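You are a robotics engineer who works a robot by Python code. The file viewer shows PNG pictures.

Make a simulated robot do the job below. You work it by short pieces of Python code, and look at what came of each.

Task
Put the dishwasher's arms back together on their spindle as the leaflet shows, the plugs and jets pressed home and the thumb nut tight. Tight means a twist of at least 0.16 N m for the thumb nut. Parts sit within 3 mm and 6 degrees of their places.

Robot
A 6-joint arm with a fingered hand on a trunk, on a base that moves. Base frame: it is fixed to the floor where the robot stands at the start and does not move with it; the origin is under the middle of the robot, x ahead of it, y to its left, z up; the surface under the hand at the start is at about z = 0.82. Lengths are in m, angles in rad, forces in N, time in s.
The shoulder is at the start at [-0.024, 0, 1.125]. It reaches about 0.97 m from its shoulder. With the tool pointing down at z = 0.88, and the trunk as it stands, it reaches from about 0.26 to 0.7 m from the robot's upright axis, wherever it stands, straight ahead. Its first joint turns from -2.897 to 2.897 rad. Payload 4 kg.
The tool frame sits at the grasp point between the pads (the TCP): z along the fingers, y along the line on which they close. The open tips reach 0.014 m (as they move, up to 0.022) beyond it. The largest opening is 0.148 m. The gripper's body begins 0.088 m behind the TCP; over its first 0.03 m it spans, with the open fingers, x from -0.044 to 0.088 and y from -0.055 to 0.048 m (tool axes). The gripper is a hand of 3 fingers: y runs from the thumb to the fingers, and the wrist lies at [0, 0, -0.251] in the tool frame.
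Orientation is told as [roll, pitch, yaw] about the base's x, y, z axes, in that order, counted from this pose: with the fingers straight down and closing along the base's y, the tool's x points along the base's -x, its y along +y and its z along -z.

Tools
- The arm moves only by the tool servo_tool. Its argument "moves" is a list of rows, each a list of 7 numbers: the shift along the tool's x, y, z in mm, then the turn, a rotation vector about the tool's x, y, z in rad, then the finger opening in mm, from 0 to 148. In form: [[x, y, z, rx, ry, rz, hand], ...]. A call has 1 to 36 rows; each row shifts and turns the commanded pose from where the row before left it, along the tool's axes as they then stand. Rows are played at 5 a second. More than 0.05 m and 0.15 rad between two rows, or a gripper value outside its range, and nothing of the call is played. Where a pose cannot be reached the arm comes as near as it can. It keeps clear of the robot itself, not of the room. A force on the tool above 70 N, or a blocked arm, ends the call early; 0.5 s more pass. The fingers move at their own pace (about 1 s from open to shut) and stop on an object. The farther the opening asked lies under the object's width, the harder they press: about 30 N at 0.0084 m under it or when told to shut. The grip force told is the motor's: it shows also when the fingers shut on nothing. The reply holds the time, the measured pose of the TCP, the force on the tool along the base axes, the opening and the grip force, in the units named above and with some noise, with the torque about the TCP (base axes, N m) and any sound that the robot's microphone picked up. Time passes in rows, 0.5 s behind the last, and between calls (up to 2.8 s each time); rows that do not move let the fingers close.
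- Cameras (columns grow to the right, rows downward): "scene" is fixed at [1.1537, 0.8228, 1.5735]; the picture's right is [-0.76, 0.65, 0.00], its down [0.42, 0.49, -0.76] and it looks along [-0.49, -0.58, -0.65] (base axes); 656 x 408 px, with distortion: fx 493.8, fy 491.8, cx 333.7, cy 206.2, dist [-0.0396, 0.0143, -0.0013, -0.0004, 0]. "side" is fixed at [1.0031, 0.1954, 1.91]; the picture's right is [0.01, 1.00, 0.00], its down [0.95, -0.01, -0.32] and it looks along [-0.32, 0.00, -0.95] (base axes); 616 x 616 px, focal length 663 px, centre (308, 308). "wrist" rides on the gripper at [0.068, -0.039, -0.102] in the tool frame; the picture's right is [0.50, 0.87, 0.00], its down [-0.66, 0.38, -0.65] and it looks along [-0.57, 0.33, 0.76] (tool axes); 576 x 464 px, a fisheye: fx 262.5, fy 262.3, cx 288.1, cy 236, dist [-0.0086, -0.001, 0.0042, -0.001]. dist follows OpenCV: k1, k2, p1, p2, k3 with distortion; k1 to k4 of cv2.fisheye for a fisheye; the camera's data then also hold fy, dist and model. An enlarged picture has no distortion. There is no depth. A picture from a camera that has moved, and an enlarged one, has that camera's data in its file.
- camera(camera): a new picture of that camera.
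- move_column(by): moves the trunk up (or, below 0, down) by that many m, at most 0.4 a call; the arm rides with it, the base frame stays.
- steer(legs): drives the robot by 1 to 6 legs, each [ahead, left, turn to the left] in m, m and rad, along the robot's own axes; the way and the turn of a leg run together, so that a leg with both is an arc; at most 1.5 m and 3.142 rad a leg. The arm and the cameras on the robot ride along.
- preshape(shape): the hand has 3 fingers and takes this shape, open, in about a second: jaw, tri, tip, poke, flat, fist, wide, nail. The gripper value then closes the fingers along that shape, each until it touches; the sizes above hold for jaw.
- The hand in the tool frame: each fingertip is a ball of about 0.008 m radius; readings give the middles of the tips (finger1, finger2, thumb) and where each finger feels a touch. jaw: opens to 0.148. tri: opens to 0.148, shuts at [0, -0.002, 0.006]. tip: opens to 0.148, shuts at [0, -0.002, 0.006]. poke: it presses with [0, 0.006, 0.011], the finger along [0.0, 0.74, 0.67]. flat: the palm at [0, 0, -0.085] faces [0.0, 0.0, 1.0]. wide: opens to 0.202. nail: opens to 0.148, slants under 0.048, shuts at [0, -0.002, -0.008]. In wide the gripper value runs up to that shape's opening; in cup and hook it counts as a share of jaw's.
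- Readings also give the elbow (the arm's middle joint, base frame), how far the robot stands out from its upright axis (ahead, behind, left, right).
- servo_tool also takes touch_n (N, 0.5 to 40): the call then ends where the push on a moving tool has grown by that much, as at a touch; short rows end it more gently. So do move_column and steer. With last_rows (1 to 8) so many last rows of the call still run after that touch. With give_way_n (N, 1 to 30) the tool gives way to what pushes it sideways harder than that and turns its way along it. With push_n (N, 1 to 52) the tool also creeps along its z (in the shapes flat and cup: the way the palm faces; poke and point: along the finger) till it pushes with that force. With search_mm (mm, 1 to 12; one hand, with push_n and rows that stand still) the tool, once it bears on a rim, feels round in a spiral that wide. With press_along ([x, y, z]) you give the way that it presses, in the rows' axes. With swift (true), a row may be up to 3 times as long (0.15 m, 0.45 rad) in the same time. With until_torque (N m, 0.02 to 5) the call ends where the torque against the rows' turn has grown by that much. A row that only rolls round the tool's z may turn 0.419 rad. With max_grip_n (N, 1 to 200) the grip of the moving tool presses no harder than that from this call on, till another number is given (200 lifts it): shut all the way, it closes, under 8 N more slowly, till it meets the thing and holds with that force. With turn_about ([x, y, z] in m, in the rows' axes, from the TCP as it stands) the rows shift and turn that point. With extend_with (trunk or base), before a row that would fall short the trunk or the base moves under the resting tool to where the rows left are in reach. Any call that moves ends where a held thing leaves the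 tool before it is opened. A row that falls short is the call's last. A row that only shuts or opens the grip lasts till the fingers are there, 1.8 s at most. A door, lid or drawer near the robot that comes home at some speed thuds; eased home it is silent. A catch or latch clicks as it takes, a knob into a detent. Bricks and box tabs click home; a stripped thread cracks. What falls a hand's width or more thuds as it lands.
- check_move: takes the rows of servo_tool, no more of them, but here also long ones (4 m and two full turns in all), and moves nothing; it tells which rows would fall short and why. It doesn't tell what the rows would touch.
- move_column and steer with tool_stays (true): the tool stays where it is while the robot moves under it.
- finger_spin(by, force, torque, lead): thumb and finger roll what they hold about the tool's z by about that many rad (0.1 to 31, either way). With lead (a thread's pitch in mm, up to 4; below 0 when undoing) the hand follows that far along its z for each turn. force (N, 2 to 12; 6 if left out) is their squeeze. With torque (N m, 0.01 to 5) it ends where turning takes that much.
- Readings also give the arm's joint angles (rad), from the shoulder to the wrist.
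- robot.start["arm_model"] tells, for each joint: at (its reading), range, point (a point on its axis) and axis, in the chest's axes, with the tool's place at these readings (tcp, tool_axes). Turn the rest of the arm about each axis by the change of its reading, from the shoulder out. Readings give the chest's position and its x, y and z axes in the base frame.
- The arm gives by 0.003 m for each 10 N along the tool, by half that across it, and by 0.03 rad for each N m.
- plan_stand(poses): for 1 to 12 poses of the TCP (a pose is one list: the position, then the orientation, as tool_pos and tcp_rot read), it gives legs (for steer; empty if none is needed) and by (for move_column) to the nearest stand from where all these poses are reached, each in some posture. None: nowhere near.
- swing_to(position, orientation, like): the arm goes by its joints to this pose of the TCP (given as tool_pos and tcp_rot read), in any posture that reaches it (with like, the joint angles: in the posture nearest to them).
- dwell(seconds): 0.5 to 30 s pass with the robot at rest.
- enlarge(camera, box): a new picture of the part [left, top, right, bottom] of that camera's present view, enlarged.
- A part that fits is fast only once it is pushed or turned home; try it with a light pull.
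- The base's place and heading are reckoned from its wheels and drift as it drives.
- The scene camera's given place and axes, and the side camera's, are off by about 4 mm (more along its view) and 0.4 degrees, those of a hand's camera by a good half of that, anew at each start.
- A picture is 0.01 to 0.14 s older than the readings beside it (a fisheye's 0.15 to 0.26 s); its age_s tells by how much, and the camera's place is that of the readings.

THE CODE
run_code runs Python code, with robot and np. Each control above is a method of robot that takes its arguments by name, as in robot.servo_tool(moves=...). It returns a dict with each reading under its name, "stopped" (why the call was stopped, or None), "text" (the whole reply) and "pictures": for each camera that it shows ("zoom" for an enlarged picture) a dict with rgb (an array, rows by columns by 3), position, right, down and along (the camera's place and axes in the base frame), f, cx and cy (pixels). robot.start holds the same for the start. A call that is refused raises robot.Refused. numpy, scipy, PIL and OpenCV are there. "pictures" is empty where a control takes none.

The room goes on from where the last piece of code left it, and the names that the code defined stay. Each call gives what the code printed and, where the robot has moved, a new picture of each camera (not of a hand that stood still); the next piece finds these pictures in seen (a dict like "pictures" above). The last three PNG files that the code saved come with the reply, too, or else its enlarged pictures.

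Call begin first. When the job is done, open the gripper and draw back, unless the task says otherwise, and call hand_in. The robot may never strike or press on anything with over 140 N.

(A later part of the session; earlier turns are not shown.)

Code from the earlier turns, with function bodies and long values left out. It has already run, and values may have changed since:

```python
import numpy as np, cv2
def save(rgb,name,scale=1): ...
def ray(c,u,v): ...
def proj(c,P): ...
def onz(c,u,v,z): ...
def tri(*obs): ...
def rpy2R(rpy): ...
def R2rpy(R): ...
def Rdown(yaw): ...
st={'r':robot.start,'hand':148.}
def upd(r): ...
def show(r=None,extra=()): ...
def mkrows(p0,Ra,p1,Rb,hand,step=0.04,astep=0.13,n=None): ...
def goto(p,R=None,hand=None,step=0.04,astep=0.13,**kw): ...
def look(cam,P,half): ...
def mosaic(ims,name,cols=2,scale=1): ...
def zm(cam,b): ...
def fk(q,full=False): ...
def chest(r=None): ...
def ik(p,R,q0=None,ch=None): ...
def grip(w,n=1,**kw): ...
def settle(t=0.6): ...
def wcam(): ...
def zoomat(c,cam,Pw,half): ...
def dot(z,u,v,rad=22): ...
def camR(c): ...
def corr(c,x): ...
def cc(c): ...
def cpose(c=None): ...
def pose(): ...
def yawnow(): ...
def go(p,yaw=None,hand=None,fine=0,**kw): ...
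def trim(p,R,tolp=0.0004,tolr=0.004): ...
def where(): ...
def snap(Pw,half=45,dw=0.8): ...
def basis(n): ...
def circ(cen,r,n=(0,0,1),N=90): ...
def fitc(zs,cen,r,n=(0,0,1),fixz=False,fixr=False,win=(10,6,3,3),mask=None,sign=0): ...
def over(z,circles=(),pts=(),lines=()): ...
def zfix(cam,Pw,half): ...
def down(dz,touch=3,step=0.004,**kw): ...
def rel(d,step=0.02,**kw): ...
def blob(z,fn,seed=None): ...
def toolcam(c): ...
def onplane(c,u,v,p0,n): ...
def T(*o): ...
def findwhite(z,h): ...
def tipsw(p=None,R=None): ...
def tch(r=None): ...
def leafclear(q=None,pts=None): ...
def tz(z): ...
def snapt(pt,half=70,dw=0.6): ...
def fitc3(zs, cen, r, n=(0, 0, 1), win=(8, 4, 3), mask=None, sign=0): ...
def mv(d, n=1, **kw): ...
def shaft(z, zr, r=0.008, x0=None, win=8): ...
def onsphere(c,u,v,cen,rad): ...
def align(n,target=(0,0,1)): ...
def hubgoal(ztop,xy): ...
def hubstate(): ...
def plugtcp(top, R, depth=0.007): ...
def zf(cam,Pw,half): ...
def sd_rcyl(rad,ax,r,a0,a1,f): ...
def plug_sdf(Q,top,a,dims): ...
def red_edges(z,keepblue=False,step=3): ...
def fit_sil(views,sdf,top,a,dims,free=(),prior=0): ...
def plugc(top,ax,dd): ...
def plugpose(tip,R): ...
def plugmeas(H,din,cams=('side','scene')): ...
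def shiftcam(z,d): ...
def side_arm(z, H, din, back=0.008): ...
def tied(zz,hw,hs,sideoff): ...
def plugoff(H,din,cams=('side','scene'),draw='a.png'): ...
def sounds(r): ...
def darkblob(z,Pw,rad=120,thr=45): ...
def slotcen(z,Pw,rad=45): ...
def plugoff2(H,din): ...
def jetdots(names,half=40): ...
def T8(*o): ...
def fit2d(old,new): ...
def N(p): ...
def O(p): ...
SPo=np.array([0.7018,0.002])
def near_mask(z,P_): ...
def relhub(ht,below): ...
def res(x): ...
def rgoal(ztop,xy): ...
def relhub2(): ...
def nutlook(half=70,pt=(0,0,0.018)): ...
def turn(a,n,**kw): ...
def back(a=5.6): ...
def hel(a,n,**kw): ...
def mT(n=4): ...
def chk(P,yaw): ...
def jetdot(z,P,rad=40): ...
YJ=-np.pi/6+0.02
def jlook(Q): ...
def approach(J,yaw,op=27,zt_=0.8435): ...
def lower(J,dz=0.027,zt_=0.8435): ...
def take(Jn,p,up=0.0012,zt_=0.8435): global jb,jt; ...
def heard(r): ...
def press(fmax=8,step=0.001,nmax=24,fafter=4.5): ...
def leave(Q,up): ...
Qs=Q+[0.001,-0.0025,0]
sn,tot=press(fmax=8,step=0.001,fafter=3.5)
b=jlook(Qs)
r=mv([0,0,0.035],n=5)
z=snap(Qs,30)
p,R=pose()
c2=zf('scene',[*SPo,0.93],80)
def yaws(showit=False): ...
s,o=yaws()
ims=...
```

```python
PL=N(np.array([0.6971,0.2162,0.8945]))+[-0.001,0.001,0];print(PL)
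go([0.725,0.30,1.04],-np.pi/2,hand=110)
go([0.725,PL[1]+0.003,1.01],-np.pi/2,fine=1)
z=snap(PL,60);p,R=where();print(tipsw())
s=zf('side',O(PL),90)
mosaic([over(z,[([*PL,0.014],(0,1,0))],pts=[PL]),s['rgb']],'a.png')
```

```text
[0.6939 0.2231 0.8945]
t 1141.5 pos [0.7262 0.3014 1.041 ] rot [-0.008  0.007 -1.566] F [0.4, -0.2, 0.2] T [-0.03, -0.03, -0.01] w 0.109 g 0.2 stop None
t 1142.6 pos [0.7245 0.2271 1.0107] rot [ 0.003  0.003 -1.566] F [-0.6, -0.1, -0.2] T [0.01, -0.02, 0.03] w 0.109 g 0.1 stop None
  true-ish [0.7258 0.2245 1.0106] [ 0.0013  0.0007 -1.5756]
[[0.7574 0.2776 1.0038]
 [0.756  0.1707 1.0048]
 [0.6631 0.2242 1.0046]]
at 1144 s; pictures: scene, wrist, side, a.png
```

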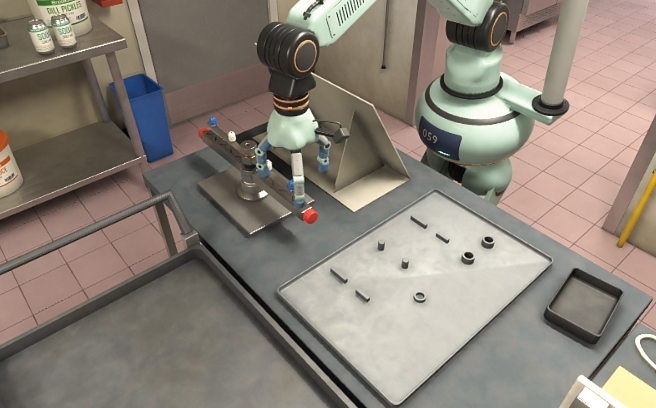

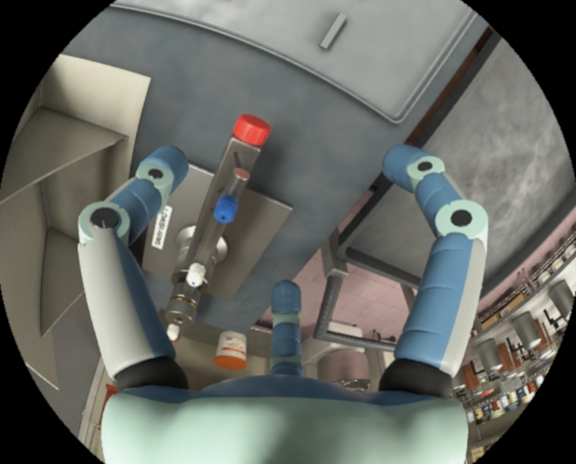

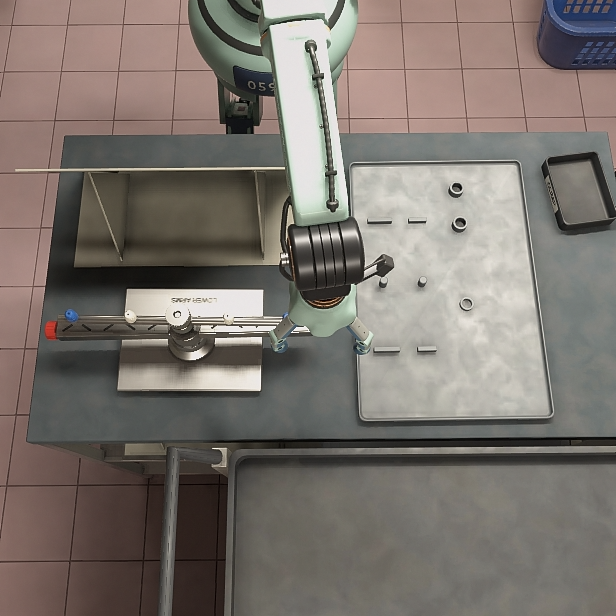

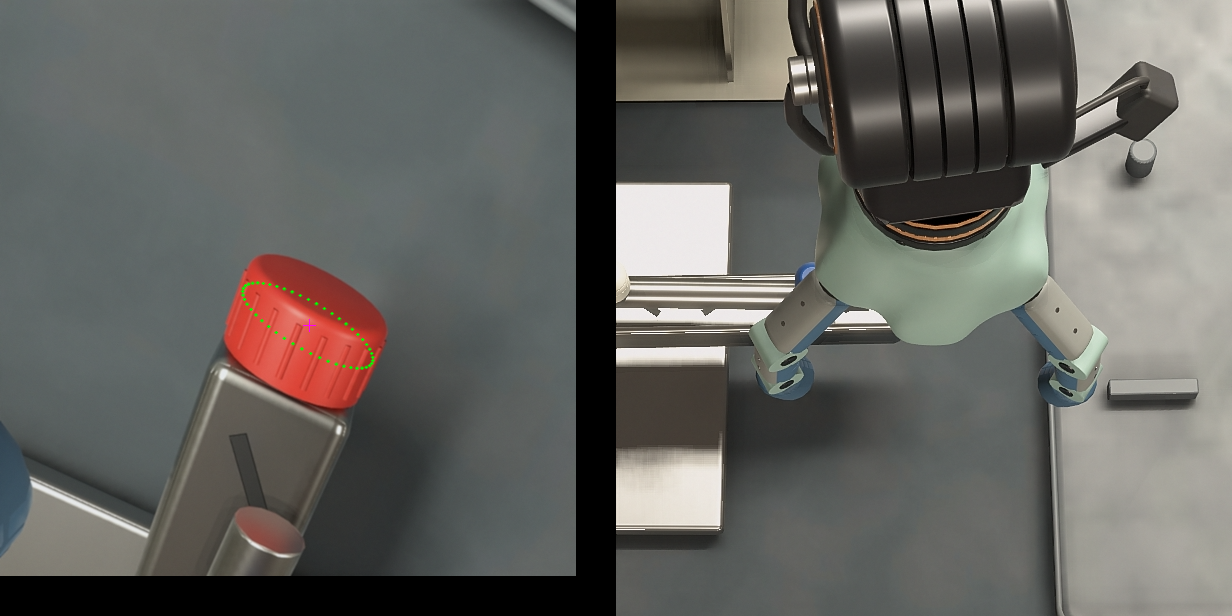

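```python
def farplug():
    s=zf('side',[SPo[0],SPo[1]-0.2,0.9],40);im=s['rgb'].astype(float)
    red=(im[...,0]>130)&(im[...,1]<0.5*im[...,0])&(im[...,2]<0.5*im[...,0]);blue=(im[...,2]>im[...,0]+60)&(im[...,2]>120)
    vv,uu=np.nonzero(red);a=onz(s,uu.mean(),vv.mean(),0.8945)
    vv,uu=np.nonzero(blue);b=onz(s,uu.mean(),vv.mean(),0.954)
    return a[0],b[0]
x0,xb0=farplug();print(x0,xb0)
r=go([0.7255,0.2235,0.93],-np.pi/2,step=0.008,touch_n=2.5)
if not r['stopped']: r=go([0.7255,0.2235,0.9005],-np.pi/2,step=0.004,touch_n=2.5)
settle(0.5);print(np.array(farplug())-[x0,xb0],tipsw()[2],tch())
if not r['stopped']:
    for k in range(16):
        r=mv([0.001,0,0],n=2);settle(0.5)
        d=np.array(farplug())-[x0,xb0];print(k,d,st['r']['mean force'],tch())
        if d[0]<-0.003 or abs(st['r']['mean force'][0])>2: break
```

```text
0.7068880791274501 0.7009329140695564
t 1148.0 pos [0.7239 0.2241 0.9297] rot [ 0.001  0.    -1.576] F [-0.6, 0.0, -0.4] T [0.0, -0.03, -0.03] w 0.109 g 0.0 stop None
t 1150.0 pos [0.7259 0.2231 0.9024] rot [ 0.003  0.    -1.565] F [-0.4, -0.8, -0.4] T [-0.02, -0.02, -0.03] w 0.109 g 0.0 stop None
[0. 0.] [0.6627 0.2227 0.8953] None
t 1151.2 pos [0.728  0.2246 0.9036] rot [ 0.003  0.    -1.565] F [0.5, -0.6, -0.9] T [-0.01, 0.05, -0.01] w 0.109 g 0.1 stop None
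0 [0. 0.] [-0.12, 0.07, -0.08] None
t 1152.3 pos [0.7281 0.2238 0.9027] rot [ 0.003  0.    -1.565] F [-0.2, -0.4, -0.1] T [-0.01, 0.01, 0.01] w 0.109 g 0.1 stop None
1 [0. 0.] [0.09, -0.17, -0.04] None
t 1153.7 pos [0.7311 0.2237 0.9009] rot [ 0.003  0.    -1.565] F [0.5, -0.1, 0.0] T [-0.03, 0.02, -0.02] w 0.109 g 0.0 stop None
2 [0. 0.] [-0.17, 0.34, -0.03] None
t 1154.7 pos [0.7315 0.2235 0.9011] rot [ 0.003  0.    -1.565] F [-0.6, 1.2, -0.8] T [-0.01, -0.02, 0.02] w 0.109 g 0.0 stop None
3 [0. 0.] [-0.27, 0.31, 0.16] None
t 1156.0 pos [0.7308 0.2236 0.902 ] rot [ 0.003  0.    -1.565] F [0.1, -0.4, 0.3] T [-0.03, -0.01, -0.05] w 0.109 g 0.1 stop None
4 [0. 0.] [-0.03, -0.14, -0.24] None
t 1157.2 pos [0.731  0.2237 0.902 ] rot [ 0.003  0.    -1.565] F [-0.2, -0.8, -0.2] T [0.02, -0.01, -0.02] w 0.109 g 0.1 stop None
5 [0. 0.] [-0.02, 0.13, 0.34] None
t 1158.3 pos [0.7328 0.2229 0.9015] rot [ 0.003  0.    -1.565] F [0.5, 0.2, 0.0] T [0.04, -0.01, 0.03] w 0.109 g 0.0 stop None
6 [0. 0.] [0.09, 0.01, -0.3] None
t 1159.4 pos [0.7359 0.2246 0.9008] rot [ 0.003  0.    -1.565] F [0.2, 0.3, -0.3] T [-0.03, 0.03, -0.01] w 0.109 g 0.0 stop None
7 [-0.0002 -0.0001] [-0.59, 0.09, -0.06] None
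t 1160.8 pos [0.7355 0.2244 0.9015] rot [ 0.003  0.    -1.565] F [0.0, 0.1, 0.0] T [0.01, 0.0, -0.02] w 0.109 g 0.1 stop None
8 [-0.0015 -0.001 ] [-0.33, -0.04, 0.25] None
t 1161.7 pos [0.7357 0.2243 0.9015] rot [ 0.003  0.    -1.565] F [-0.3, -0.3, -0.1] T [-0.01, 0.0, -0.03] w 0.109 g 0.1 stop None
9 [-0.0016 -0.0012] [-0.2, 0.02, 0.15] None
t 1162.9 pos [0.7373 0.223  0.9024] rot [ 0.003  0.    -1.565] F [0.4, 0.4, 1.1] T [0.02, 0.02, -0.01] w 0.109 g 0.1 stop None
10 [-0.0025 -0.0019] [-0.11, 0.49, -0.33] None
t 1164.3 pos [0.7387 0.2243 0.9022] rot [ 0.003  0.    -1.565] F [0.5, -0.3, 1.0] T [-0.01, -0.01, 0.01] w 0.109 g 0.1 stop None
11 [-0.0043 -0.0031] [-0.25, 0.19, 0.21] None
at 1165 s; pictures: scene, wrist, side, 2853_zoom.png, 2857_zoom.png, 2861_zoom.png
```

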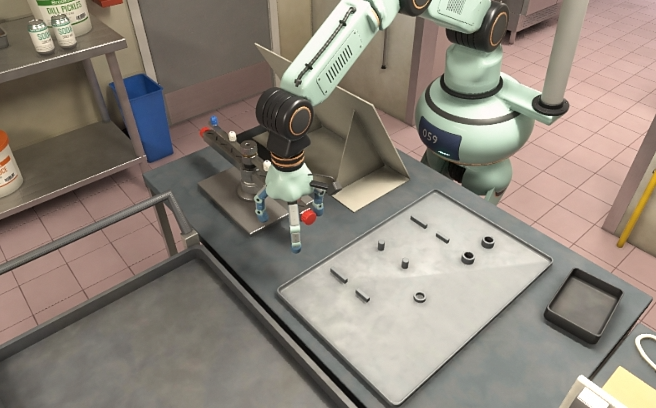

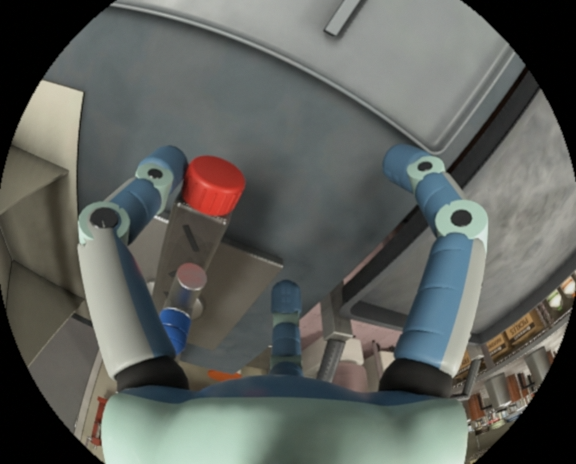

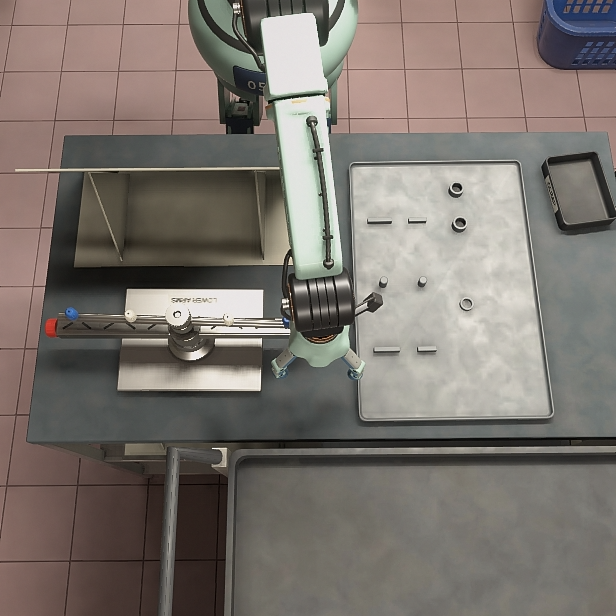

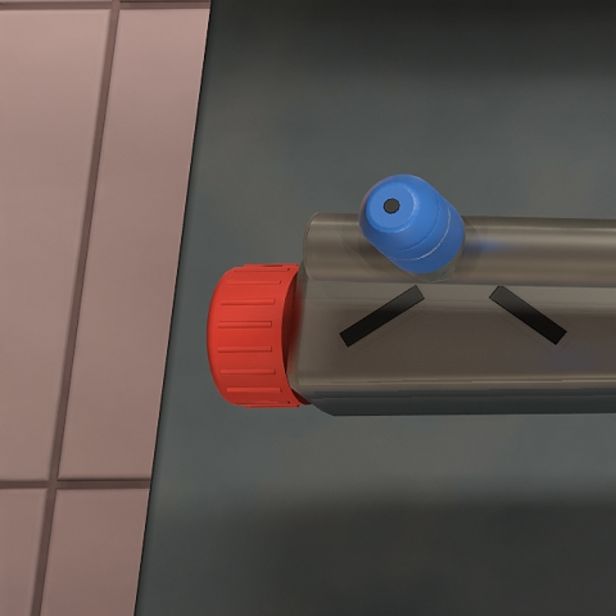

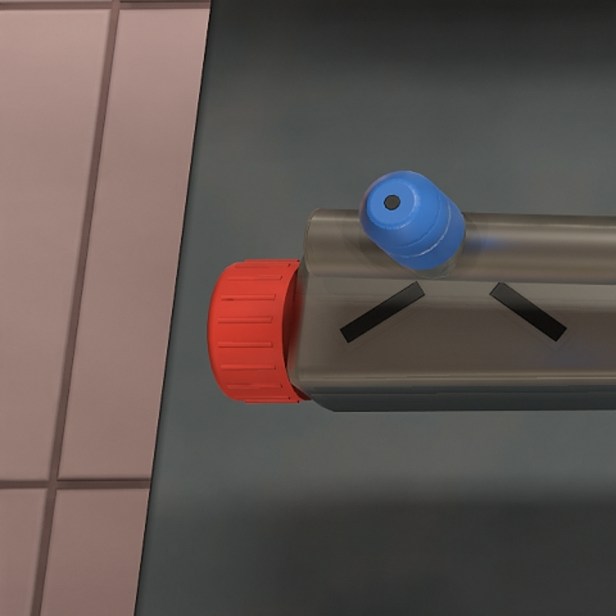

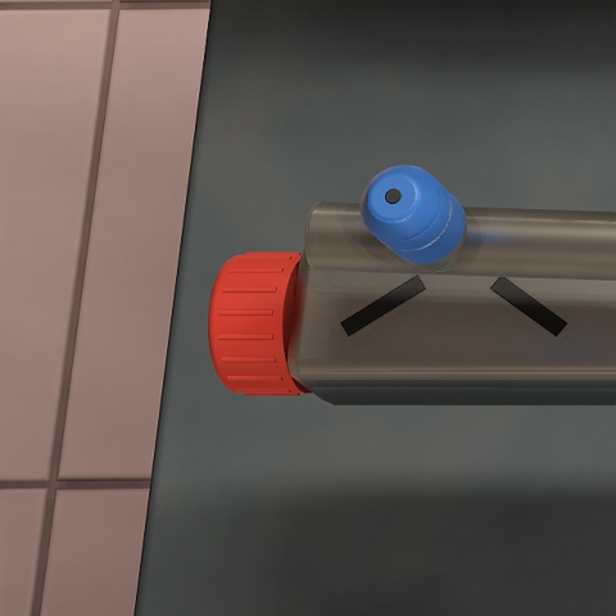

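```python
mv([-0.008,0,0],n=3)
r=mv([0,0,0.11],n=11)
yw=np.radians(-150)
go([0.70,0.21,1.02],yw,hand=60)
go([0.69,0.189,1.0],yw,fine=1)
RE=np.array([0.7035,0.189,0.934])
z=snap(RE,60);p,R=where();print(tipsw(),np.array(farplug())-[x0,xb0])
save(over(z,[([*RE,0.007],(0,1,0))],pts=[RE,[0.7035,0.175,0.9635]]),'a.png')
```

```text
t 1165.6 pos [0.7314 0.2226 0.9013] rot [ 0.003  0.    -1.565] F [-0.3, 0.2, 0.1] T [0.0, -0.05, -0.02] w 0.109 g 0.0 stop None
t 1168.3 pos [0.729  0.2249 1.0115] rot [ 0.003  0.    -1.565] F [0.2, -0.6, 0.7] T [-0.01, -0.02, -0.02] w 0.109 g 0.0 stop None
t 1170.4 pos [0.7013 0.2101 1.0199] rot [-0.002 -0.004 -2.618] F [0.1, -0.2, 0.4] T [0.0, -0.02, -0.02] w 0.0593 g 0.1 stop None
t 1171.1 pos [0.6902 0.1896 0.9988] rot [-0.002 -0.003 -2.612] F [-0.1, -0.2, -0.4] T [-0.02, -0.02, -0.01] w 0.0595 g 0.0 stop None
  true-ish [0.6909 0.1895 0.9995] [-0.0047  0.005  -2.6229]
[[0.7282 0.1892 0.9939]
 [0.6714 0.1566 0.9926]
 [0.6726 0.2213 0.9947]] [-0.0043 -0.0032]
at 1173 s; pictures: scene, wrist, side, a.png
```

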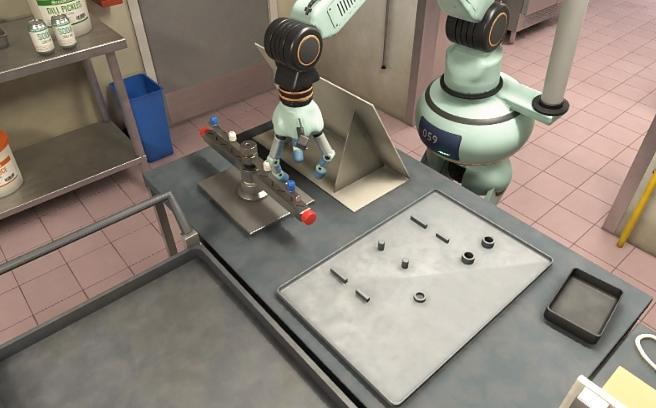

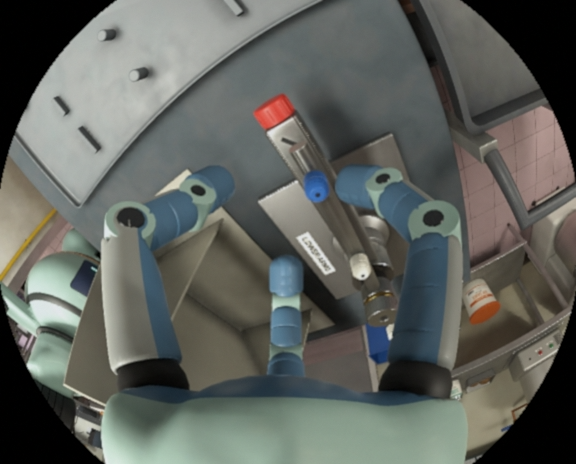

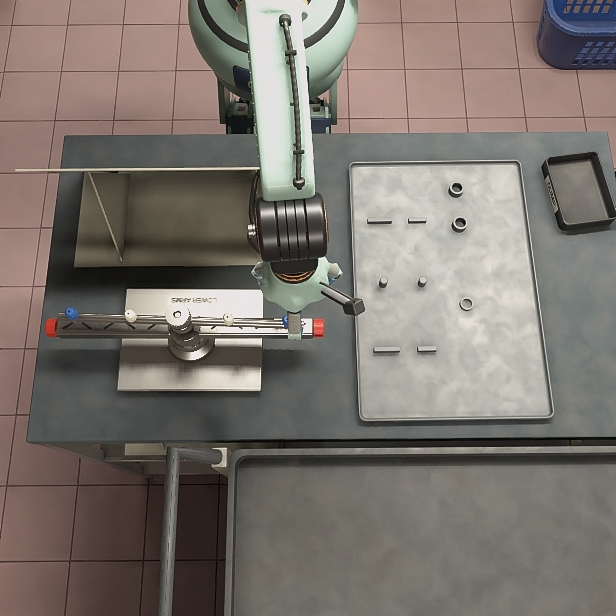

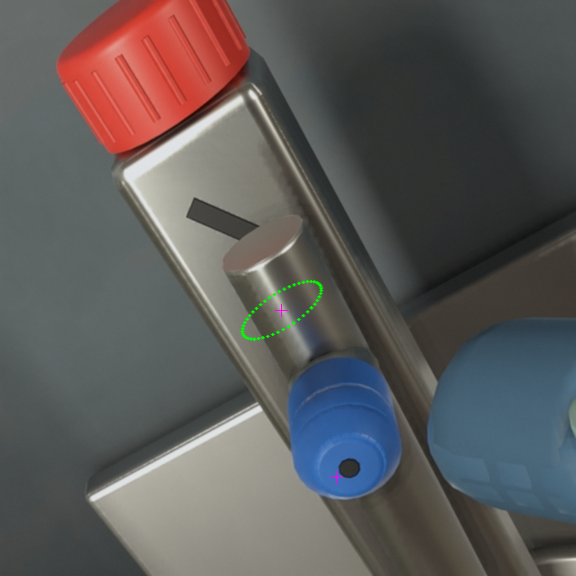

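```python
r=go([0.6909,0.1895,0.9395],yw,step=0.005,touch_n=2.5)
settle(0.5);print(np.array(farplug())-[x0,xb0],tipsw()[0],tch())
if not r['stopped']:
    for k in range(22):
        r=mv([-0.0008,0,0],n=2);settle(0.5)
        d=np.array(farplug())-[x0,xb0];print(k,d,st['r']['mean force'],tch())
        if d[1]>0.0006 or abs(st['r']['mean force'][0])>2: break
mv([0.008,0,0],n=3)
r=mv([0,0,0.09],n=9)
go([0.68,0.42,1.06],-np.pi/2)
s,o=yaws()
c2=zf('scene',[*SPo,0.93],85)
mosaic([s['rgb'],c2['rgb']],'a.png')
```

```text
t 1175.6 pos [0.6886 0.1904 0.9396] rot [-0.002 -0.006 -2.612] F [-0.5, -0.2, 0.3] T [0.01, 0.02, -0.01] w 0.0595 g 0.0 stop None
[-0.0043 -0.0031] [0.726  0.1903 0.9343] None
t 1176.6 pos [0.6887 0.1905 0.94  ] rot [-0.002 -0.004 -2.612] F [0.2, 0.5, 0.6] T [-0.04, -0.02, 0.04] w 0.0595 g 0.1 stop None
0 [-0.0043 -0.0031] [0.02, -0.04, 0.52] None
t 1177.6 pos [0.687  0.1899 0.9402] rot [-0.002 -0.004 -2.612] F [0.0, -0.9, -0.4] T [0.02, -0.02, -0.01] w 0.0595 g 0.0 stop None
1 [-0.0043 -0.0031] [-0.16, -0.27, 0.05] None
t 1178.6 pos [0.6859 0.1906 0.9396] rot [-0.002 -0.004 -2.612] F [0.0, 0.5, 0.8] T [0.02, 0.04, 0.01] w 0.0595 g 0.1 stop None
2 [-0.0043 -0.0031] [-0.28, 0.08, 0.02] None
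t 1179.6 pos [0.6859 0.1905 0.9395] rot [-0.002 -0.006 -2.612] F [0.1, -0.5, -0.4] T [0.0, -0.01, 0.0] w 0.0595 g 0.0 stop None
3 [-0.0043 -0.0031] [-0.18, 0.23, -0.2] None
t 1180.6 pos [0.6856 0.1902 0.9396] rot [-0.002 -0.004 -2.612] F [0.1, 0.0, -0.6] T [0.01, 0.01, 0.02] w 0.0595 g 0.0 stop None
4 [-0.0043 -0.0031] [0.17, 0.2, -0.23] None
t 1181.7 pos [0.6837 0.1907 0.9394] rot [-0.002 -0.004 -2.612] F [-0.8, 0.1, -0.1] T [0.01, 0.0, -0.01] w 0.0595 g 0.1 stop None
5 [-0.0043 -0.0031] [0.07, 0.26, 0.04] None
t 1182.9 pos [0.6829 0.1901 0.9401] rot [-0.002 -0.004 -2.612] F [1.1, -0.4, -0.4] T [0.02, -0.02, 0.02] w 0.0595 g 0.0 stop None
6 [-0.0043 -0.0031] [0.09, -0.27, 0.13] None
t 1184.0 pos [0.6812 0.1915 0.9393] rot [-0.002 -0.006 -2.612] F [0.5, 0.0, 0.5] T [0.0, 0.0, 0.02] w 0.0595 g 0.0 stop None
7 [-0.0043 -0.0031] [-0.65, -0.3, 0.12] None
t 1185.2 pos [0.6809 0.1911 0.9393] rot [-0.002 -0.004 -2.612] F [0.4, 0.4, 0.0] T [0.02, -0.02, 0.01] w 0.0595 g 0.0 stop None
8 [-0.0041 -0.0029] [0.21, 0.01, -0.11] None
t 1186.3 pos [0.6814 0.1899 0.9388] rot [-0.002 -0.004 -2.612] F [0.4, 0.5, 0.2] T [-0.01, 0.02, 0.0] w 0.0595 g 0.1 stop None
9 [-0.0041 -0.0024] [0.1, -0.1, -0.11] None
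t 1187.3 pos [0.6804 0.1915 0.9395] rot [-0.002 -0.004 -2.612] F [-1.1, -1.0, -0.2] T [-0.01, -0.01, -0.01] w 0.0595 g 0.1 stop None
10 [-0.0039 -0.0018] [0.33, -0.01, -0.21] None
t 1188.5 pos [0.6801 0.1909 0.9395] rot [-0.002 -0.004 -2.612] F [-0.4, 0.4, 0.0] T [0.0, 0.01, -0.01] w 0.0595 g 0.1 stop None
11 [-0.0038 -0.0013] [-0.18, -0.33, -0.05] None
t 1189.8 pos [0.6789 0.1921 0.9394] rot [-0.002 -0.004 -2.612] F [-0.2, -0.4, 0.8] T [-0.04, 0.0, 0.02] w 0.0595 g 0.1 stop None
12 [-0.0036 -0.0006] [-0.31, 0.22, -0.47] None
t 1191.0 pos [0.6792 0.1921 0.9397] rot [-0.002 -0.004 -2.612] F [-0.2, -0.5, 0.2] T [0.01, -0.01, 0.0] w 0.0595 g 0.1 stop None
13 [-0.0036 -0.0007] [-0.05, 0.39, -0.08] None
t 1192.2 pos [0.6771 0.1911 0.94  ] rot [-0.002 -0.004 -2.612] F [0.2, -0.3, -0.5] T [0.07, -0.04, 0.04] w 0.0595 g 0.0 stop None
14 [-0.0034  0.0006] [-0.25, -0.07, 0.1] None
t 1193.1 pos [0.6771 0.1911 0.94  ] rot [-0.002 -0.004 -2.612] F [-0.8, -1.0, 0.7] T [0.04, 0.03, 0.0] w 0.0595 g 0.0 stop None
15 [-0.0034  0.0006] [0.28, -0.04, 0.43] None
t 1194.2 pos [0.6756 0.1903 0.9389] rot [-0.002 -0.004 -2.612] F [0.1, -0.4, 0.3] T [0.01, -0.02, 0.0] w 0.0595 g 0.0 stop None
16 [-0.0033  0.0019] [0.11, 0.05, -0.08] None
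t 1195.7 pos [0.6842 0.1916 0.9385] rot [-0.002 -0.006 -2.612] F [-1.2, 0.0, 0.2] T [0.01, 0.02, 0.01] w 0.0595 g 0.1 stop None
t 1197.9 pos [0.6831 0.191  1.0299] rot [-0.002 -0.004 -2.612] F [-0.6, -0.2, 0.0] T [0.0, 0.02, -0.02] w 0.0595 g 0.0 stop None
t 1200.2 pos [0.6802 0.4227 1.0597] rot [ 0.002 -0.009 -1.568] F [-0.6, 0.0, -0.1] T [0.01, 0.02, -0.01] w 0.0595 g 0.1 stop None
{'wash': (0.0017, [[0.7008, -0.2124, 0.8945], [0.7001, 0.2164, 0.8945]]), 'rinse': (0.0024, [[0.7012, -0.1594, 0.954], [0.7005, 0.1674, 0.954]]), 'plate': 0.0}
at 1200 s; pictures: scene, wrist, side, a.png
```

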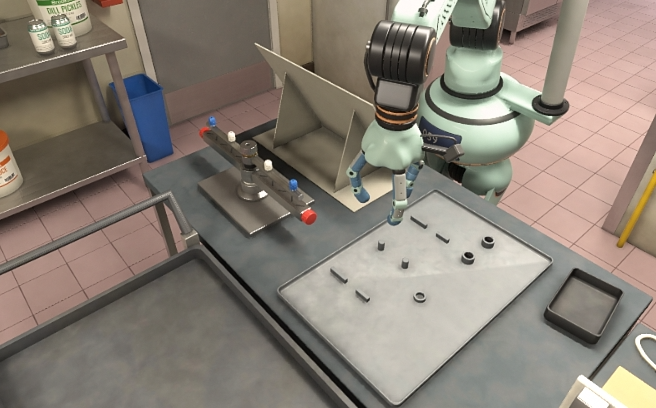

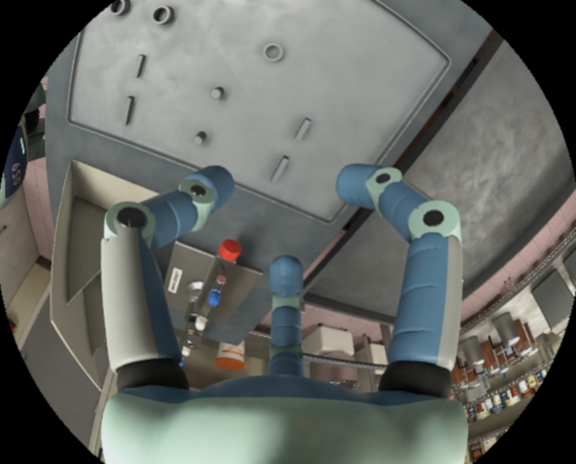

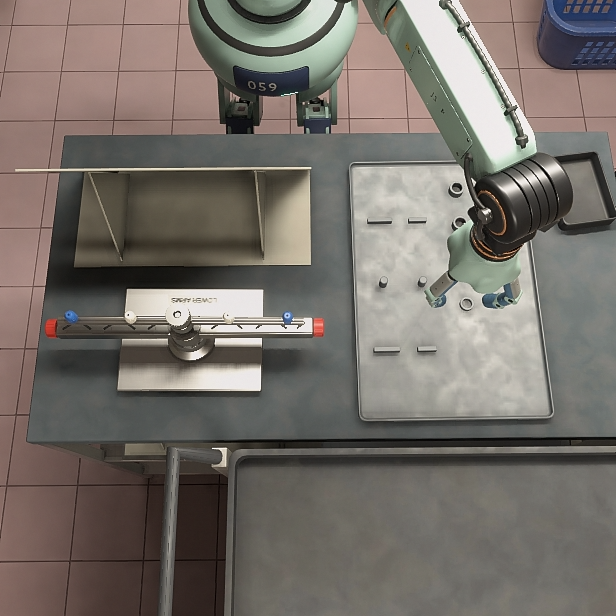

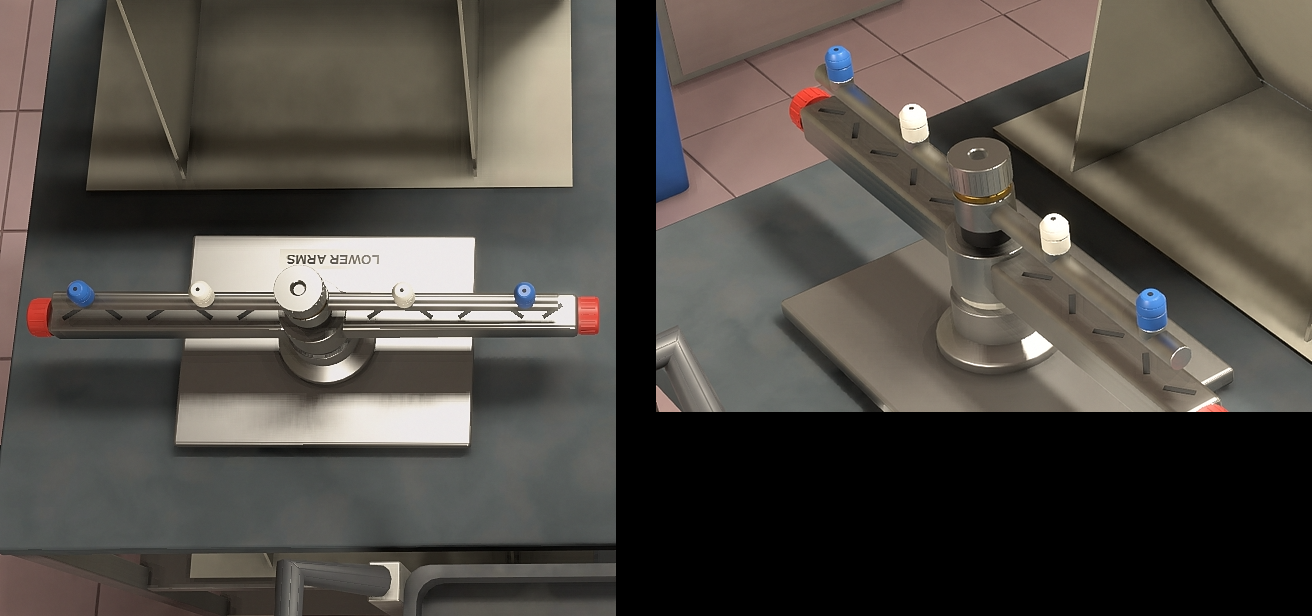

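```python
go([0.58,0.46,1.12],-np.pi/2,hand=140)
settle(3);show()
s,o=yaws()
c=zf('scene',[*SPo,0.965],25);c2=zf('scene',[*SPo,0.90],45)
ims=[c['rgb'],c2['rgb']]
for yy in (-0.165,-0.0745,0.0745,0.165): ims.append(zf('scene',[SPo[0],SPo[1]+yy,0.952],14)['rgb'])
mosaic(ims,'a.png',cols=2)
```

```text
t 1201.4 pos [0.5832 0.4616 1.1208] rot [ 0.008  0.008 -1.571] F [-0.4, 0.0, 0.9] T [-0.01, 0.02, 0.0] w 0.1402 g 0.1 stop None
t 1204.4 pos [0.5836 0.4618 1.1203] rot [ 0.002  0.006 -1.573] F [-0.9, 0.7, 0.0] T [0.0, 0.02, 0.01] w 0.1402 g 0.1 stop None
{'wash': (0.0043, [[0.701, -0.2124, 0.8945], [0.6991, 0.2161, 0.8945]]), 'rinse': (0.0026, [[0.7013, -0.1594, 0.954], [0.7004, 0.1674, 0.954]]), 'plate': -0.0}
at 1204 s; pictures: scene, wrist, side, a.png
```

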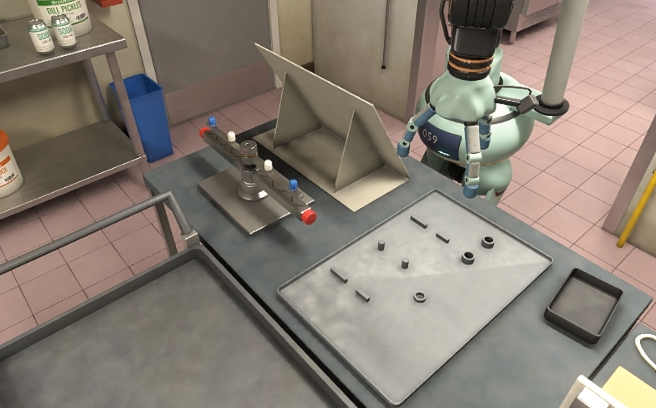

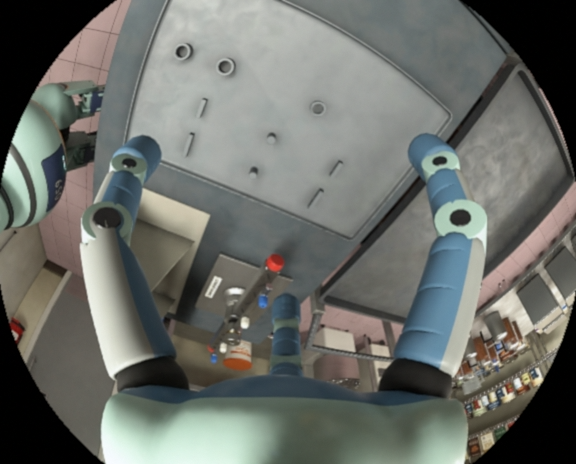

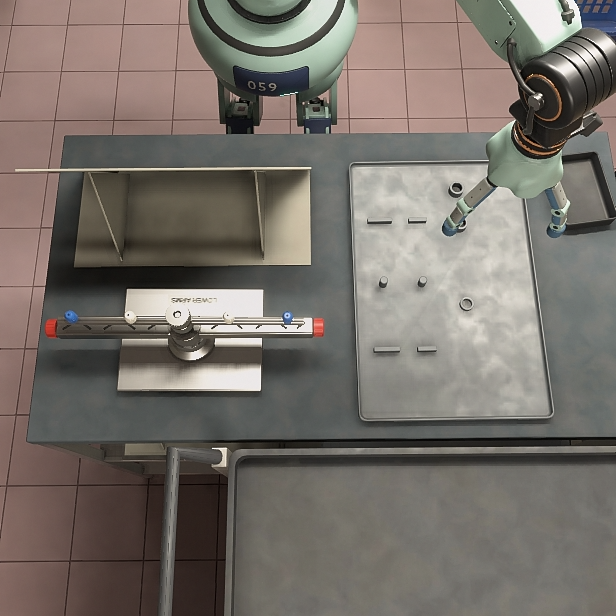

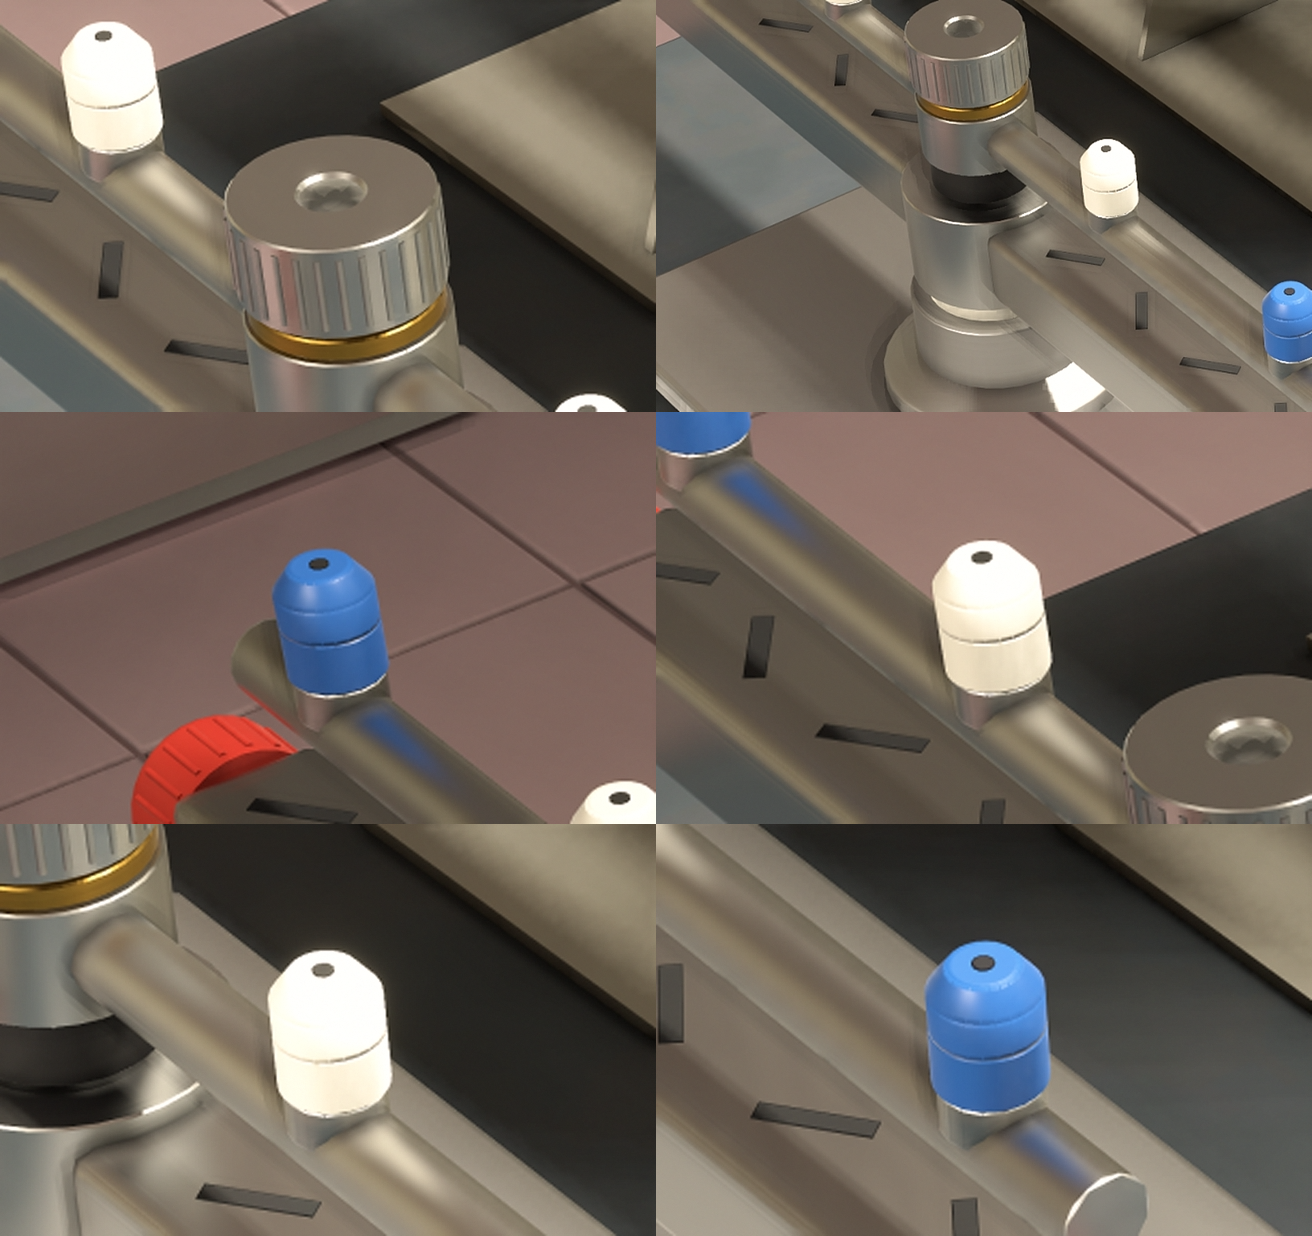

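Request:
hand_in()

```text
Handed in.
```

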